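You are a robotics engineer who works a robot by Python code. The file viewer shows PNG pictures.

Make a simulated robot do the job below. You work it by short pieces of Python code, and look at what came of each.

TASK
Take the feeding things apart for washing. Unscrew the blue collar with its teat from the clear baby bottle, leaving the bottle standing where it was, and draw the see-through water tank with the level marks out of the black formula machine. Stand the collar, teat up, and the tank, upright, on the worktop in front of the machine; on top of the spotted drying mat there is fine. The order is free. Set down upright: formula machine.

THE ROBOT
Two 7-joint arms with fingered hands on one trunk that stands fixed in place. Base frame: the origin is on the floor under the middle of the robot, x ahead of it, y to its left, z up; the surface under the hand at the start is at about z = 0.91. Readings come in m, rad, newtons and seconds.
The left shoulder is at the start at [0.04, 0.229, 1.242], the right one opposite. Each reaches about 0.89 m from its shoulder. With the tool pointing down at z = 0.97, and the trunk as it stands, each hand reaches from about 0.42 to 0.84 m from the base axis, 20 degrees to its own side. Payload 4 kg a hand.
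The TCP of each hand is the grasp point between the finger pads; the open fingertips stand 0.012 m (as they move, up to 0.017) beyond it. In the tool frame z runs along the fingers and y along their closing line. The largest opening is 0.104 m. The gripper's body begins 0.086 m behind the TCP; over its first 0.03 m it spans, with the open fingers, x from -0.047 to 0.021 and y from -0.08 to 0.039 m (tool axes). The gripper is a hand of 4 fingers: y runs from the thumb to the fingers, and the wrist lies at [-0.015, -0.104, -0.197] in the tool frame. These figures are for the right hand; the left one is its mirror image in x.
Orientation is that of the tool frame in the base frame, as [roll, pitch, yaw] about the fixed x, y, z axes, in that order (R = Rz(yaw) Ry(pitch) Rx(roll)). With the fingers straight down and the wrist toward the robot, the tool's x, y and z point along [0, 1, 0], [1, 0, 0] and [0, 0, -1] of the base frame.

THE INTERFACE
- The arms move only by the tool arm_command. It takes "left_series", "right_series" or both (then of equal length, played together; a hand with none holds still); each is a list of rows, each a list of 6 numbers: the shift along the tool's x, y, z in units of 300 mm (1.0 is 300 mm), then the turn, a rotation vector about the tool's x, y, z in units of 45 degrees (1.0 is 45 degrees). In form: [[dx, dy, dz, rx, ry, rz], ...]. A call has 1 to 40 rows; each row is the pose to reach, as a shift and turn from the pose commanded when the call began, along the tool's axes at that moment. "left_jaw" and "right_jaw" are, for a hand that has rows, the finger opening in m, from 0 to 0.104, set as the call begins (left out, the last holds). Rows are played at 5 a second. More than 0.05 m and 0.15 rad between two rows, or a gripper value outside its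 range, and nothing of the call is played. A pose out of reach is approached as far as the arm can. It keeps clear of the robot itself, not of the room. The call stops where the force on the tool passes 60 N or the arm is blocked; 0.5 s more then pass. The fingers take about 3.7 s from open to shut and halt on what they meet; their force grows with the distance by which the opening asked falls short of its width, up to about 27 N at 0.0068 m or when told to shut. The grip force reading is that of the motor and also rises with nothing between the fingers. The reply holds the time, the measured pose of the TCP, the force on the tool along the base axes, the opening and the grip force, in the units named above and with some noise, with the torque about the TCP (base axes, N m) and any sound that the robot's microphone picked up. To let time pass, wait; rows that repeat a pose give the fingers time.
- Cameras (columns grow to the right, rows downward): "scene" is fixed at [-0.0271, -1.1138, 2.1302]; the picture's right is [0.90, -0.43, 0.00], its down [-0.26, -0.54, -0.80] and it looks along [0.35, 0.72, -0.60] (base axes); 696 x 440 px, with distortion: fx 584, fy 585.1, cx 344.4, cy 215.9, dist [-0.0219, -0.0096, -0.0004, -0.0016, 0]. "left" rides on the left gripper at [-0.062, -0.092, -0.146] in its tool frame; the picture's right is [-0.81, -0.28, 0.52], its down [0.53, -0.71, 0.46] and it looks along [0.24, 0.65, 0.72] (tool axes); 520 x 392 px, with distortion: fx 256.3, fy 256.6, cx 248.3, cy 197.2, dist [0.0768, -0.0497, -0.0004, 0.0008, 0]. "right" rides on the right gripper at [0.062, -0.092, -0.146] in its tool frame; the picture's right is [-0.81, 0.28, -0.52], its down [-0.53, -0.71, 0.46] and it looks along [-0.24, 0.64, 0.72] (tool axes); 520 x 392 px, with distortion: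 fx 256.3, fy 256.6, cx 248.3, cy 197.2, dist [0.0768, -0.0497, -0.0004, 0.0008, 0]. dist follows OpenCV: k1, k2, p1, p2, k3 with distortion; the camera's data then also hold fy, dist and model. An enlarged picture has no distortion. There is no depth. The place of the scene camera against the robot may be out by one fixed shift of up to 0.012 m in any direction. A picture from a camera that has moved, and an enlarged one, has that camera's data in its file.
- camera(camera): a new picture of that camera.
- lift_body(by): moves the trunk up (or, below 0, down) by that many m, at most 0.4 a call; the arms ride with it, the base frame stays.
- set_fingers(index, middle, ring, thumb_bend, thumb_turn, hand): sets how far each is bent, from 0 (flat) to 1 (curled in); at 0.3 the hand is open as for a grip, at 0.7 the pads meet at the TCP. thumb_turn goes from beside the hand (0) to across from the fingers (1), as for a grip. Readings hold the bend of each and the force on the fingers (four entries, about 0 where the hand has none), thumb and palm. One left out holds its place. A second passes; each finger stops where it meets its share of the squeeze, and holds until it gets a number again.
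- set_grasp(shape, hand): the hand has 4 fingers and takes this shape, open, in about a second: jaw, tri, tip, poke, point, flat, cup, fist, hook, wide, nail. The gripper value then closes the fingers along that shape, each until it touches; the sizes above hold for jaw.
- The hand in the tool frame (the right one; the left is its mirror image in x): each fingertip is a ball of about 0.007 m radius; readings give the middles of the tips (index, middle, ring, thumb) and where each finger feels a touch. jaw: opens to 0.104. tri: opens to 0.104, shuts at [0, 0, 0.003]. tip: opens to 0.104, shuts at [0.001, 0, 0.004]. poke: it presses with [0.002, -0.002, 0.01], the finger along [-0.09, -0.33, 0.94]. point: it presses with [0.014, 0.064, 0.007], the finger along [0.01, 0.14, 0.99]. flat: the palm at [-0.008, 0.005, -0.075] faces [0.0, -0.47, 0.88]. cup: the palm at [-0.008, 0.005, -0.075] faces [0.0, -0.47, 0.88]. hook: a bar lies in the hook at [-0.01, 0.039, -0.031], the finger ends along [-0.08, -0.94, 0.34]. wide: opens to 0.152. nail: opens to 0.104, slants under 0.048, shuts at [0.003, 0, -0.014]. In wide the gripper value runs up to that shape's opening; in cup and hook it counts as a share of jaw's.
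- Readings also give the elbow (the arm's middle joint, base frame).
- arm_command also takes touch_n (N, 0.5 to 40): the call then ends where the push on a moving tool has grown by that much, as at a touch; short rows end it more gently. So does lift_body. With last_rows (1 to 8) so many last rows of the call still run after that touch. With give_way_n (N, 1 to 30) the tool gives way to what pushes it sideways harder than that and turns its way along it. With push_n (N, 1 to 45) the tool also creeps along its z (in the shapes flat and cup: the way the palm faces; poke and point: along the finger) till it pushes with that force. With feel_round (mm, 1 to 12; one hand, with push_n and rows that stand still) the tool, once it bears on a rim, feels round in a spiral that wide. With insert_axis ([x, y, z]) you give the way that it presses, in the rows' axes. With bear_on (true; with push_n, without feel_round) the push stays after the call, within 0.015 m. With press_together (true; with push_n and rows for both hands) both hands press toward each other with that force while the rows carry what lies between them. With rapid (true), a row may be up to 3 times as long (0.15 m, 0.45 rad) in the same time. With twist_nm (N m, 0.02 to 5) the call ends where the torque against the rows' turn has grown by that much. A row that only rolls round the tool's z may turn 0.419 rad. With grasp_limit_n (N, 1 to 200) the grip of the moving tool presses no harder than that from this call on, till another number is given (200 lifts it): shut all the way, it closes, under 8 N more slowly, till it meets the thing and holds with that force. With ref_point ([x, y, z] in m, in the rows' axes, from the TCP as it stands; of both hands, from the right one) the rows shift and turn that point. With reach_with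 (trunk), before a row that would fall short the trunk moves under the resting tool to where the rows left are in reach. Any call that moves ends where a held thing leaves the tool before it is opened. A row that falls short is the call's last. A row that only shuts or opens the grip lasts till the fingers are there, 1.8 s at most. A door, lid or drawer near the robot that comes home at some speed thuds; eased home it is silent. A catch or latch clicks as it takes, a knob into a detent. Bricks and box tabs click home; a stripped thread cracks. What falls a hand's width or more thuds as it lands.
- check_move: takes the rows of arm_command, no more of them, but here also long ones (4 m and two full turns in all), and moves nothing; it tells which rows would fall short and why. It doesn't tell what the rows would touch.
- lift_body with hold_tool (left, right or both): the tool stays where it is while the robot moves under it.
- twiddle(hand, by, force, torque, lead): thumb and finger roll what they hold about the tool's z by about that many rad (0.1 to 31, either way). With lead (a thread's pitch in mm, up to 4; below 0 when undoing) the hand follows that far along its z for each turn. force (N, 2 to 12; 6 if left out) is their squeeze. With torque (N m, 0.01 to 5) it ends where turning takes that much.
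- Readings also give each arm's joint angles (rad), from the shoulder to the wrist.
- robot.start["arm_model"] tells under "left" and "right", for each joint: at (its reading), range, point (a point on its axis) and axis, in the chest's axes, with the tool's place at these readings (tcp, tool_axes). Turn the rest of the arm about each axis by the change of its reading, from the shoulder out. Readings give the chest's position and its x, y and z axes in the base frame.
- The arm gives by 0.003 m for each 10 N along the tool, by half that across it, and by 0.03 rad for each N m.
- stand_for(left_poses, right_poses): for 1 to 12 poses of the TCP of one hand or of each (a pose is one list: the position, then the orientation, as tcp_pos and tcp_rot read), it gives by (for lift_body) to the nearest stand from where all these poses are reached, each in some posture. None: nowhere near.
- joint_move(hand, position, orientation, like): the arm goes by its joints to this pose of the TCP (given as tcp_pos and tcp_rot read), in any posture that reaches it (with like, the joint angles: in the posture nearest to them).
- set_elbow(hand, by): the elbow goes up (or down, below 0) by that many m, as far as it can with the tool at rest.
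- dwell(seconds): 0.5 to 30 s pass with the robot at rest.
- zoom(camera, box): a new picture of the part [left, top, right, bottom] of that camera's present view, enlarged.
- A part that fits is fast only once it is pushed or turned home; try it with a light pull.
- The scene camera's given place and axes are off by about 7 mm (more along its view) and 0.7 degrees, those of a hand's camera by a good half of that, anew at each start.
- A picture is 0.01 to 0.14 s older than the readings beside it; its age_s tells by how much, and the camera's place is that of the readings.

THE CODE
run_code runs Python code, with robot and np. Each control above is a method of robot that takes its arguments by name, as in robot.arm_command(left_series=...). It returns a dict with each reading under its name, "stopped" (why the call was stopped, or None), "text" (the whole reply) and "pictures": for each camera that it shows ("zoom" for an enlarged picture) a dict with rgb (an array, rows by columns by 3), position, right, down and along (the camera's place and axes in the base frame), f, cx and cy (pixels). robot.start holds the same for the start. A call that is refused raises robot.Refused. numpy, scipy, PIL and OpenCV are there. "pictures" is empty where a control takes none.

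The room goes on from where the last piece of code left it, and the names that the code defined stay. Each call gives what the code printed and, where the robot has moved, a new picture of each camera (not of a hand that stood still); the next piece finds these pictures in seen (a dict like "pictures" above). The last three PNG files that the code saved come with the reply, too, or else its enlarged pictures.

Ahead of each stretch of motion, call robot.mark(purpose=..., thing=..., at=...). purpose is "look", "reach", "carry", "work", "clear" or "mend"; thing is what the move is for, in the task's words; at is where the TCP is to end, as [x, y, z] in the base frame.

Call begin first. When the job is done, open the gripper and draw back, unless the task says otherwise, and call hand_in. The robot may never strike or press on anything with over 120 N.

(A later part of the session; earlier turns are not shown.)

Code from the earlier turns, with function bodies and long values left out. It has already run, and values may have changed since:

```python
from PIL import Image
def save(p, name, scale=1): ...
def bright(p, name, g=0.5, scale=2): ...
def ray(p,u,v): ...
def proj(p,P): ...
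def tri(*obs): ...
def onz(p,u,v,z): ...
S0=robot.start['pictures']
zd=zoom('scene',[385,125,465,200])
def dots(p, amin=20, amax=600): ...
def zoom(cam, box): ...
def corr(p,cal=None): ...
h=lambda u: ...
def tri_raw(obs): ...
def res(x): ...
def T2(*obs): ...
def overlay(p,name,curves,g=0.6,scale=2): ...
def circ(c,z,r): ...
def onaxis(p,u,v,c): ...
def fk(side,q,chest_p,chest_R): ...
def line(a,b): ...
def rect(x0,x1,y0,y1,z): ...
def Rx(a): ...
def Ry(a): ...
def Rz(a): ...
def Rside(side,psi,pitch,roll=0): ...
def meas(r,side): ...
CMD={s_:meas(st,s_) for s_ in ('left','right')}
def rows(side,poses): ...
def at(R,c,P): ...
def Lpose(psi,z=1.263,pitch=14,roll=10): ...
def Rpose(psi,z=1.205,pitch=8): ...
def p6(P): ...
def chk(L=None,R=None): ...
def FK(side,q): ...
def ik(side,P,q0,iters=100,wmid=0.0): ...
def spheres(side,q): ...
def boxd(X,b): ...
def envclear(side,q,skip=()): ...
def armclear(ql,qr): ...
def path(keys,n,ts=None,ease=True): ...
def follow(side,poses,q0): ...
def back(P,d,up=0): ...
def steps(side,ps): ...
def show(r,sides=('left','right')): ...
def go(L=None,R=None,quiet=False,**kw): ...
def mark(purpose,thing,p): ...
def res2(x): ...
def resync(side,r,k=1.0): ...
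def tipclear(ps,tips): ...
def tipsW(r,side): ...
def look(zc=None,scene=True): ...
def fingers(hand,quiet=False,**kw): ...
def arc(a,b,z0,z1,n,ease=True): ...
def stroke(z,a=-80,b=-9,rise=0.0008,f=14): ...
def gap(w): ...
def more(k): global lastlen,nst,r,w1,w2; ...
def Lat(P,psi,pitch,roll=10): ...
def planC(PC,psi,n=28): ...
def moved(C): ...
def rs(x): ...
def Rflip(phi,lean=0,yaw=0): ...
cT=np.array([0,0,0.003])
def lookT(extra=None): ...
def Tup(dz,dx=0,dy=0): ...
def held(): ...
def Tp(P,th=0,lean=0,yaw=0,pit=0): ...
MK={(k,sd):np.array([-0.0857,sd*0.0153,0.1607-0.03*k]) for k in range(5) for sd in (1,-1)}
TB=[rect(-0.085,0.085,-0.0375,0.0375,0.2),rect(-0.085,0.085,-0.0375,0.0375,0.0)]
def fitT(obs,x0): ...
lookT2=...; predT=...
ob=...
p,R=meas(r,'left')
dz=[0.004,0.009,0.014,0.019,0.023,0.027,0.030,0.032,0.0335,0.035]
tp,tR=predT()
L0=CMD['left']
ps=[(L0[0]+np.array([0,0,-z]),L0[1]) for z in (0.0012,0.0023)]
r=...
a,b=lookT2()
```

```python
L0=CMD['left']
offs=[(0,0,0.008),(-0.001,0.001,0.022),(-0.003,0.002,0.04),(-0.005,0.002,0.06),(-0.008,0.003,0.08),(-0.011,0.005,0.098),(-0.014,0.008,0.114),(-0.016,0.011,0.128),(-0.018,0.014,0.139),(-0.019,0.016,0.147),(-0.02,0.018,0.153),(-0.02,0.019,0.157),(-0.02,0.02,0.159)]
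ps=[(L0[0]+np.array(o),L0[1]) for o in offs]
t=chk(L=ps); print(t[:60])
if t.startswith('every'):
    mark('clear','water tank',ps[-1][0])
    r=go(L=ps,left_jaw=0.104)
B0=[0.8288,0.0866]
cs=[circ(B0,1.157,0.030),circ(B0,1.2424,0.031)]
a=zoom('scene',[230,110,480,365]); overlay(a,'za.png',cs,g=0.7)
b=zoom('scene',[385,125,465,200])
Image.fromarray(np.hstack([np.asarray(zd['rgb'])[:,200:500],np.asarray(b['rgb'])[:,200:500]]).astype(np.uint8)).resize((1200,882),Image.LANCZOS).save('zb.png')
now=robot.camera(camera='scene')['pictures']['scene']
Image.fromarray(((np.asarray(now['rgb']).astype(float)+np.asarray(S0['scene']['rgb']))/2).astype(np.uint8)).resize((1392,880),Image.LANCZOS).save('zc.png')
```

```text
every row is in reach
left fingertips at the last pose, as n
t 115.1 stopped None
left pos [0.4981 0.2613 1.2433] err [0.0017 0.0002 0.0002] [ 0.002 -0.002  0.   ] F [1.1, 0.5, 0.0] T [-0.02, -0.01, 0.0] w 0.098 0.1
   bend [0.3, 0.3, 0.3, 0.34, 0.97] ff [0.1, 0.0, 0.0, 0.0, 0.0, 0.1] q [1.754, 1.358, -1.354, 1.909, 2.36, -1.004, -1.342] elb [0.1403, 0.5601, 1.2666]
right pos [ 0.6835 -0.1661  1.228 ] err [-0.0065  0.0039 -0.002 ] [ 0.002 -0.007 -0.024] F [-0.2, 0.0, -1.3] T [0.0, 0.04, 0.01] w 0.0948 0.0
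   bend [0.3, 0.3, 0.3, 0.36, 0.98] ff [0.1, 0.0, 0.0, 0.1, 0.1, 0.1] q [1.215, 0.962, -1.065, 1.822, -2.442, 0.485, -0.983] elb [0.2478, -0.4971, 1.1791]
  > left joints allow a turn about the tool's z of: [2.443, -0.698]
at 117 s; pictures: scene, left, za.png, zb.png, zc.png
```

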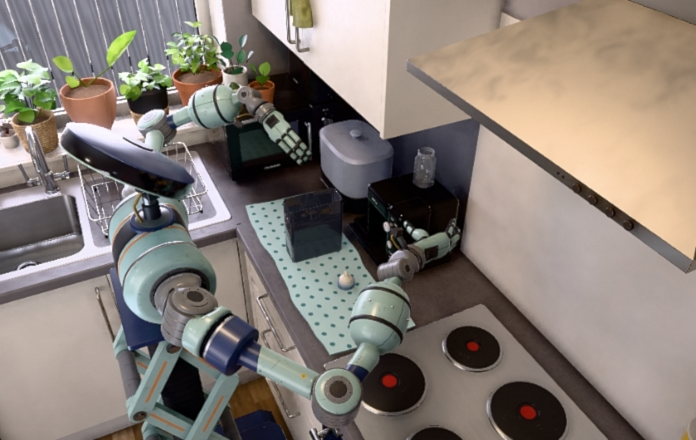

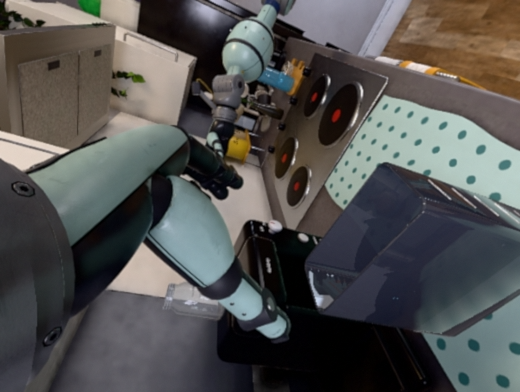

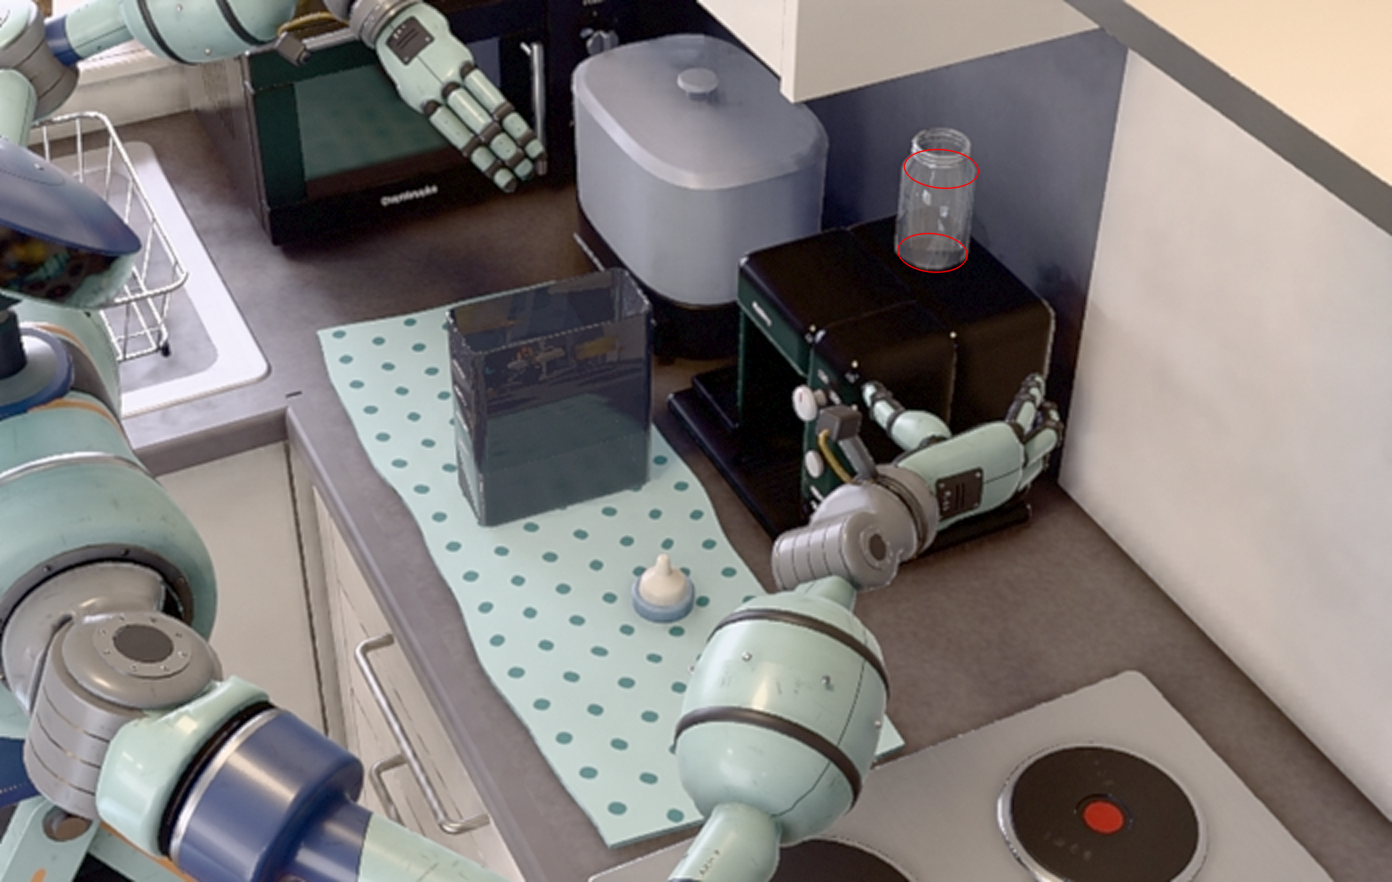

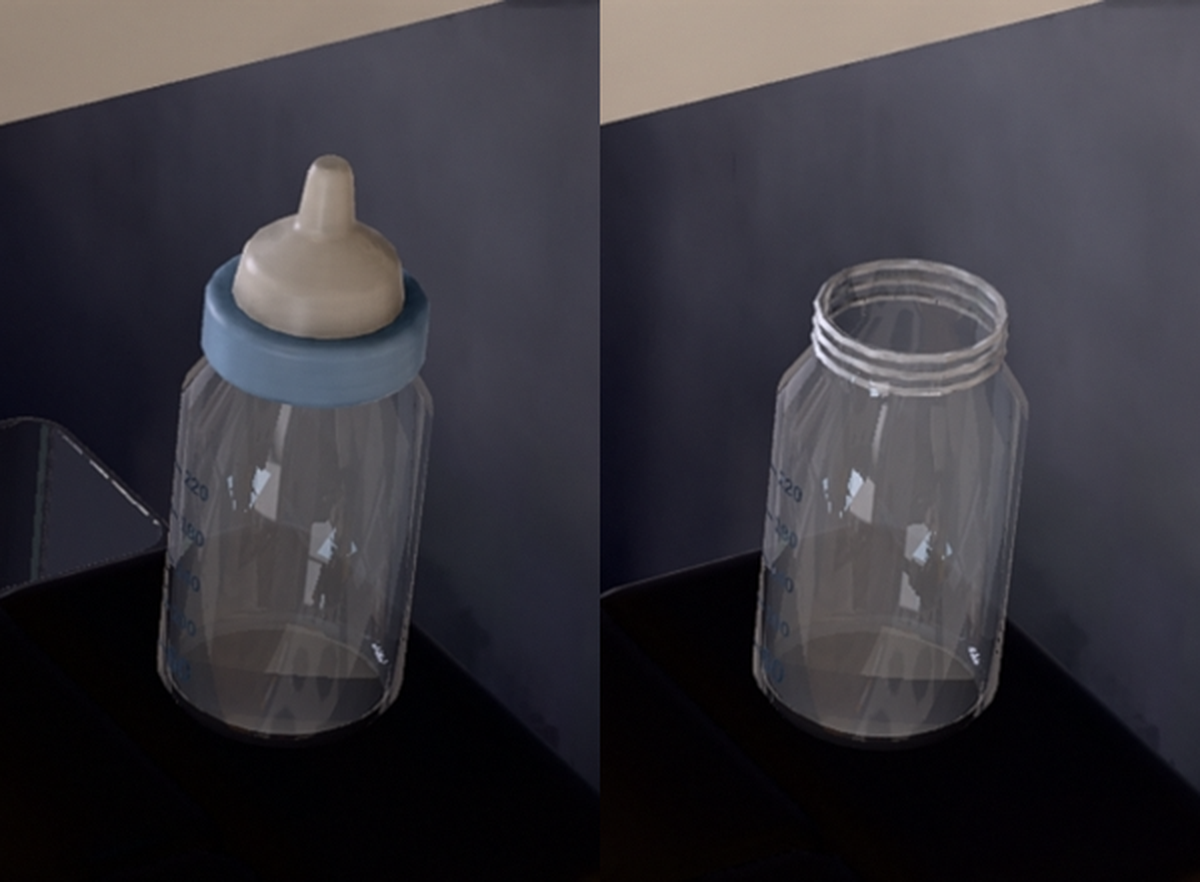

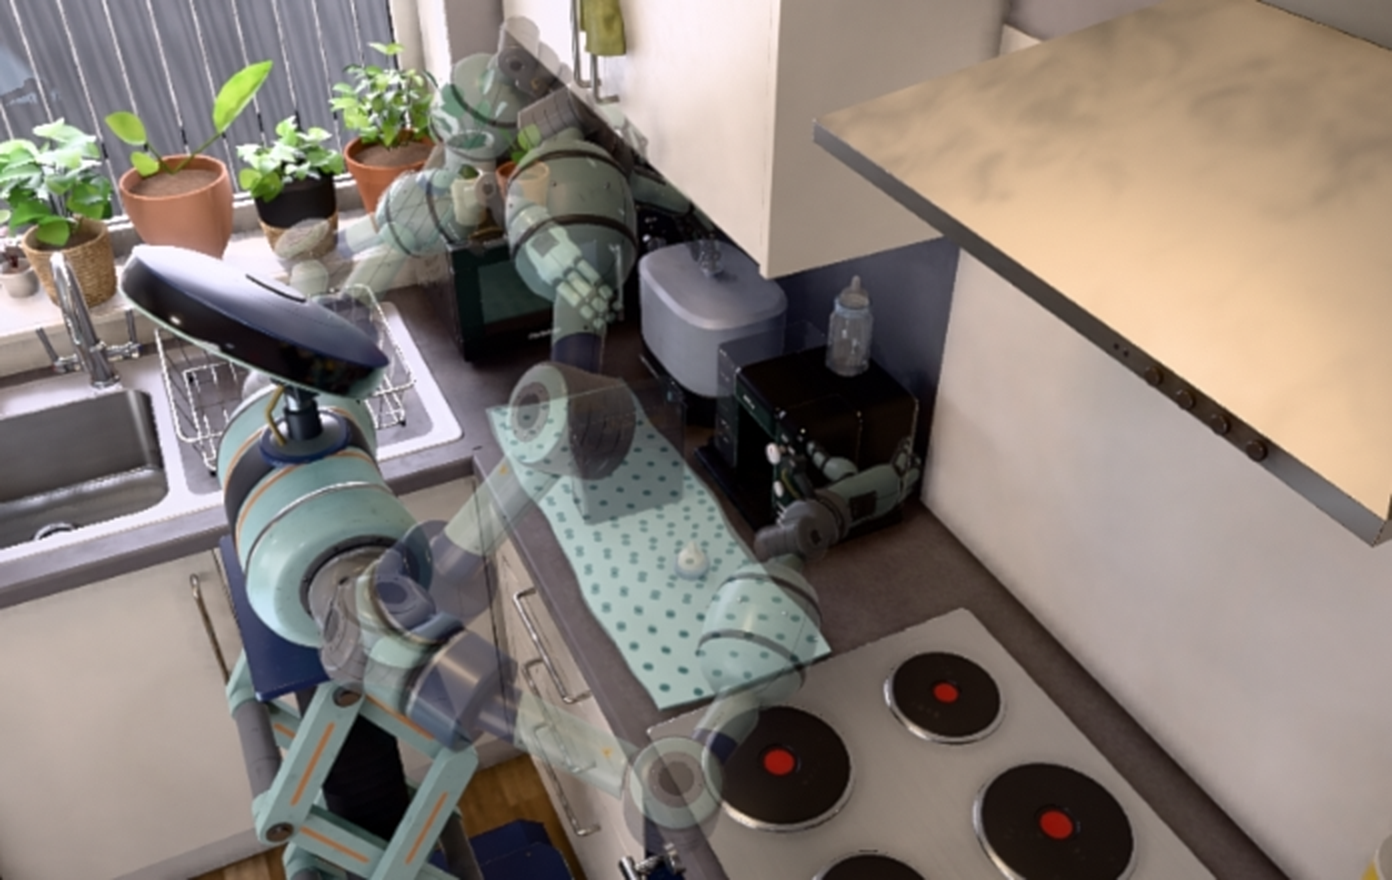

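Request:
hand_in()

```text
Handed in.
```

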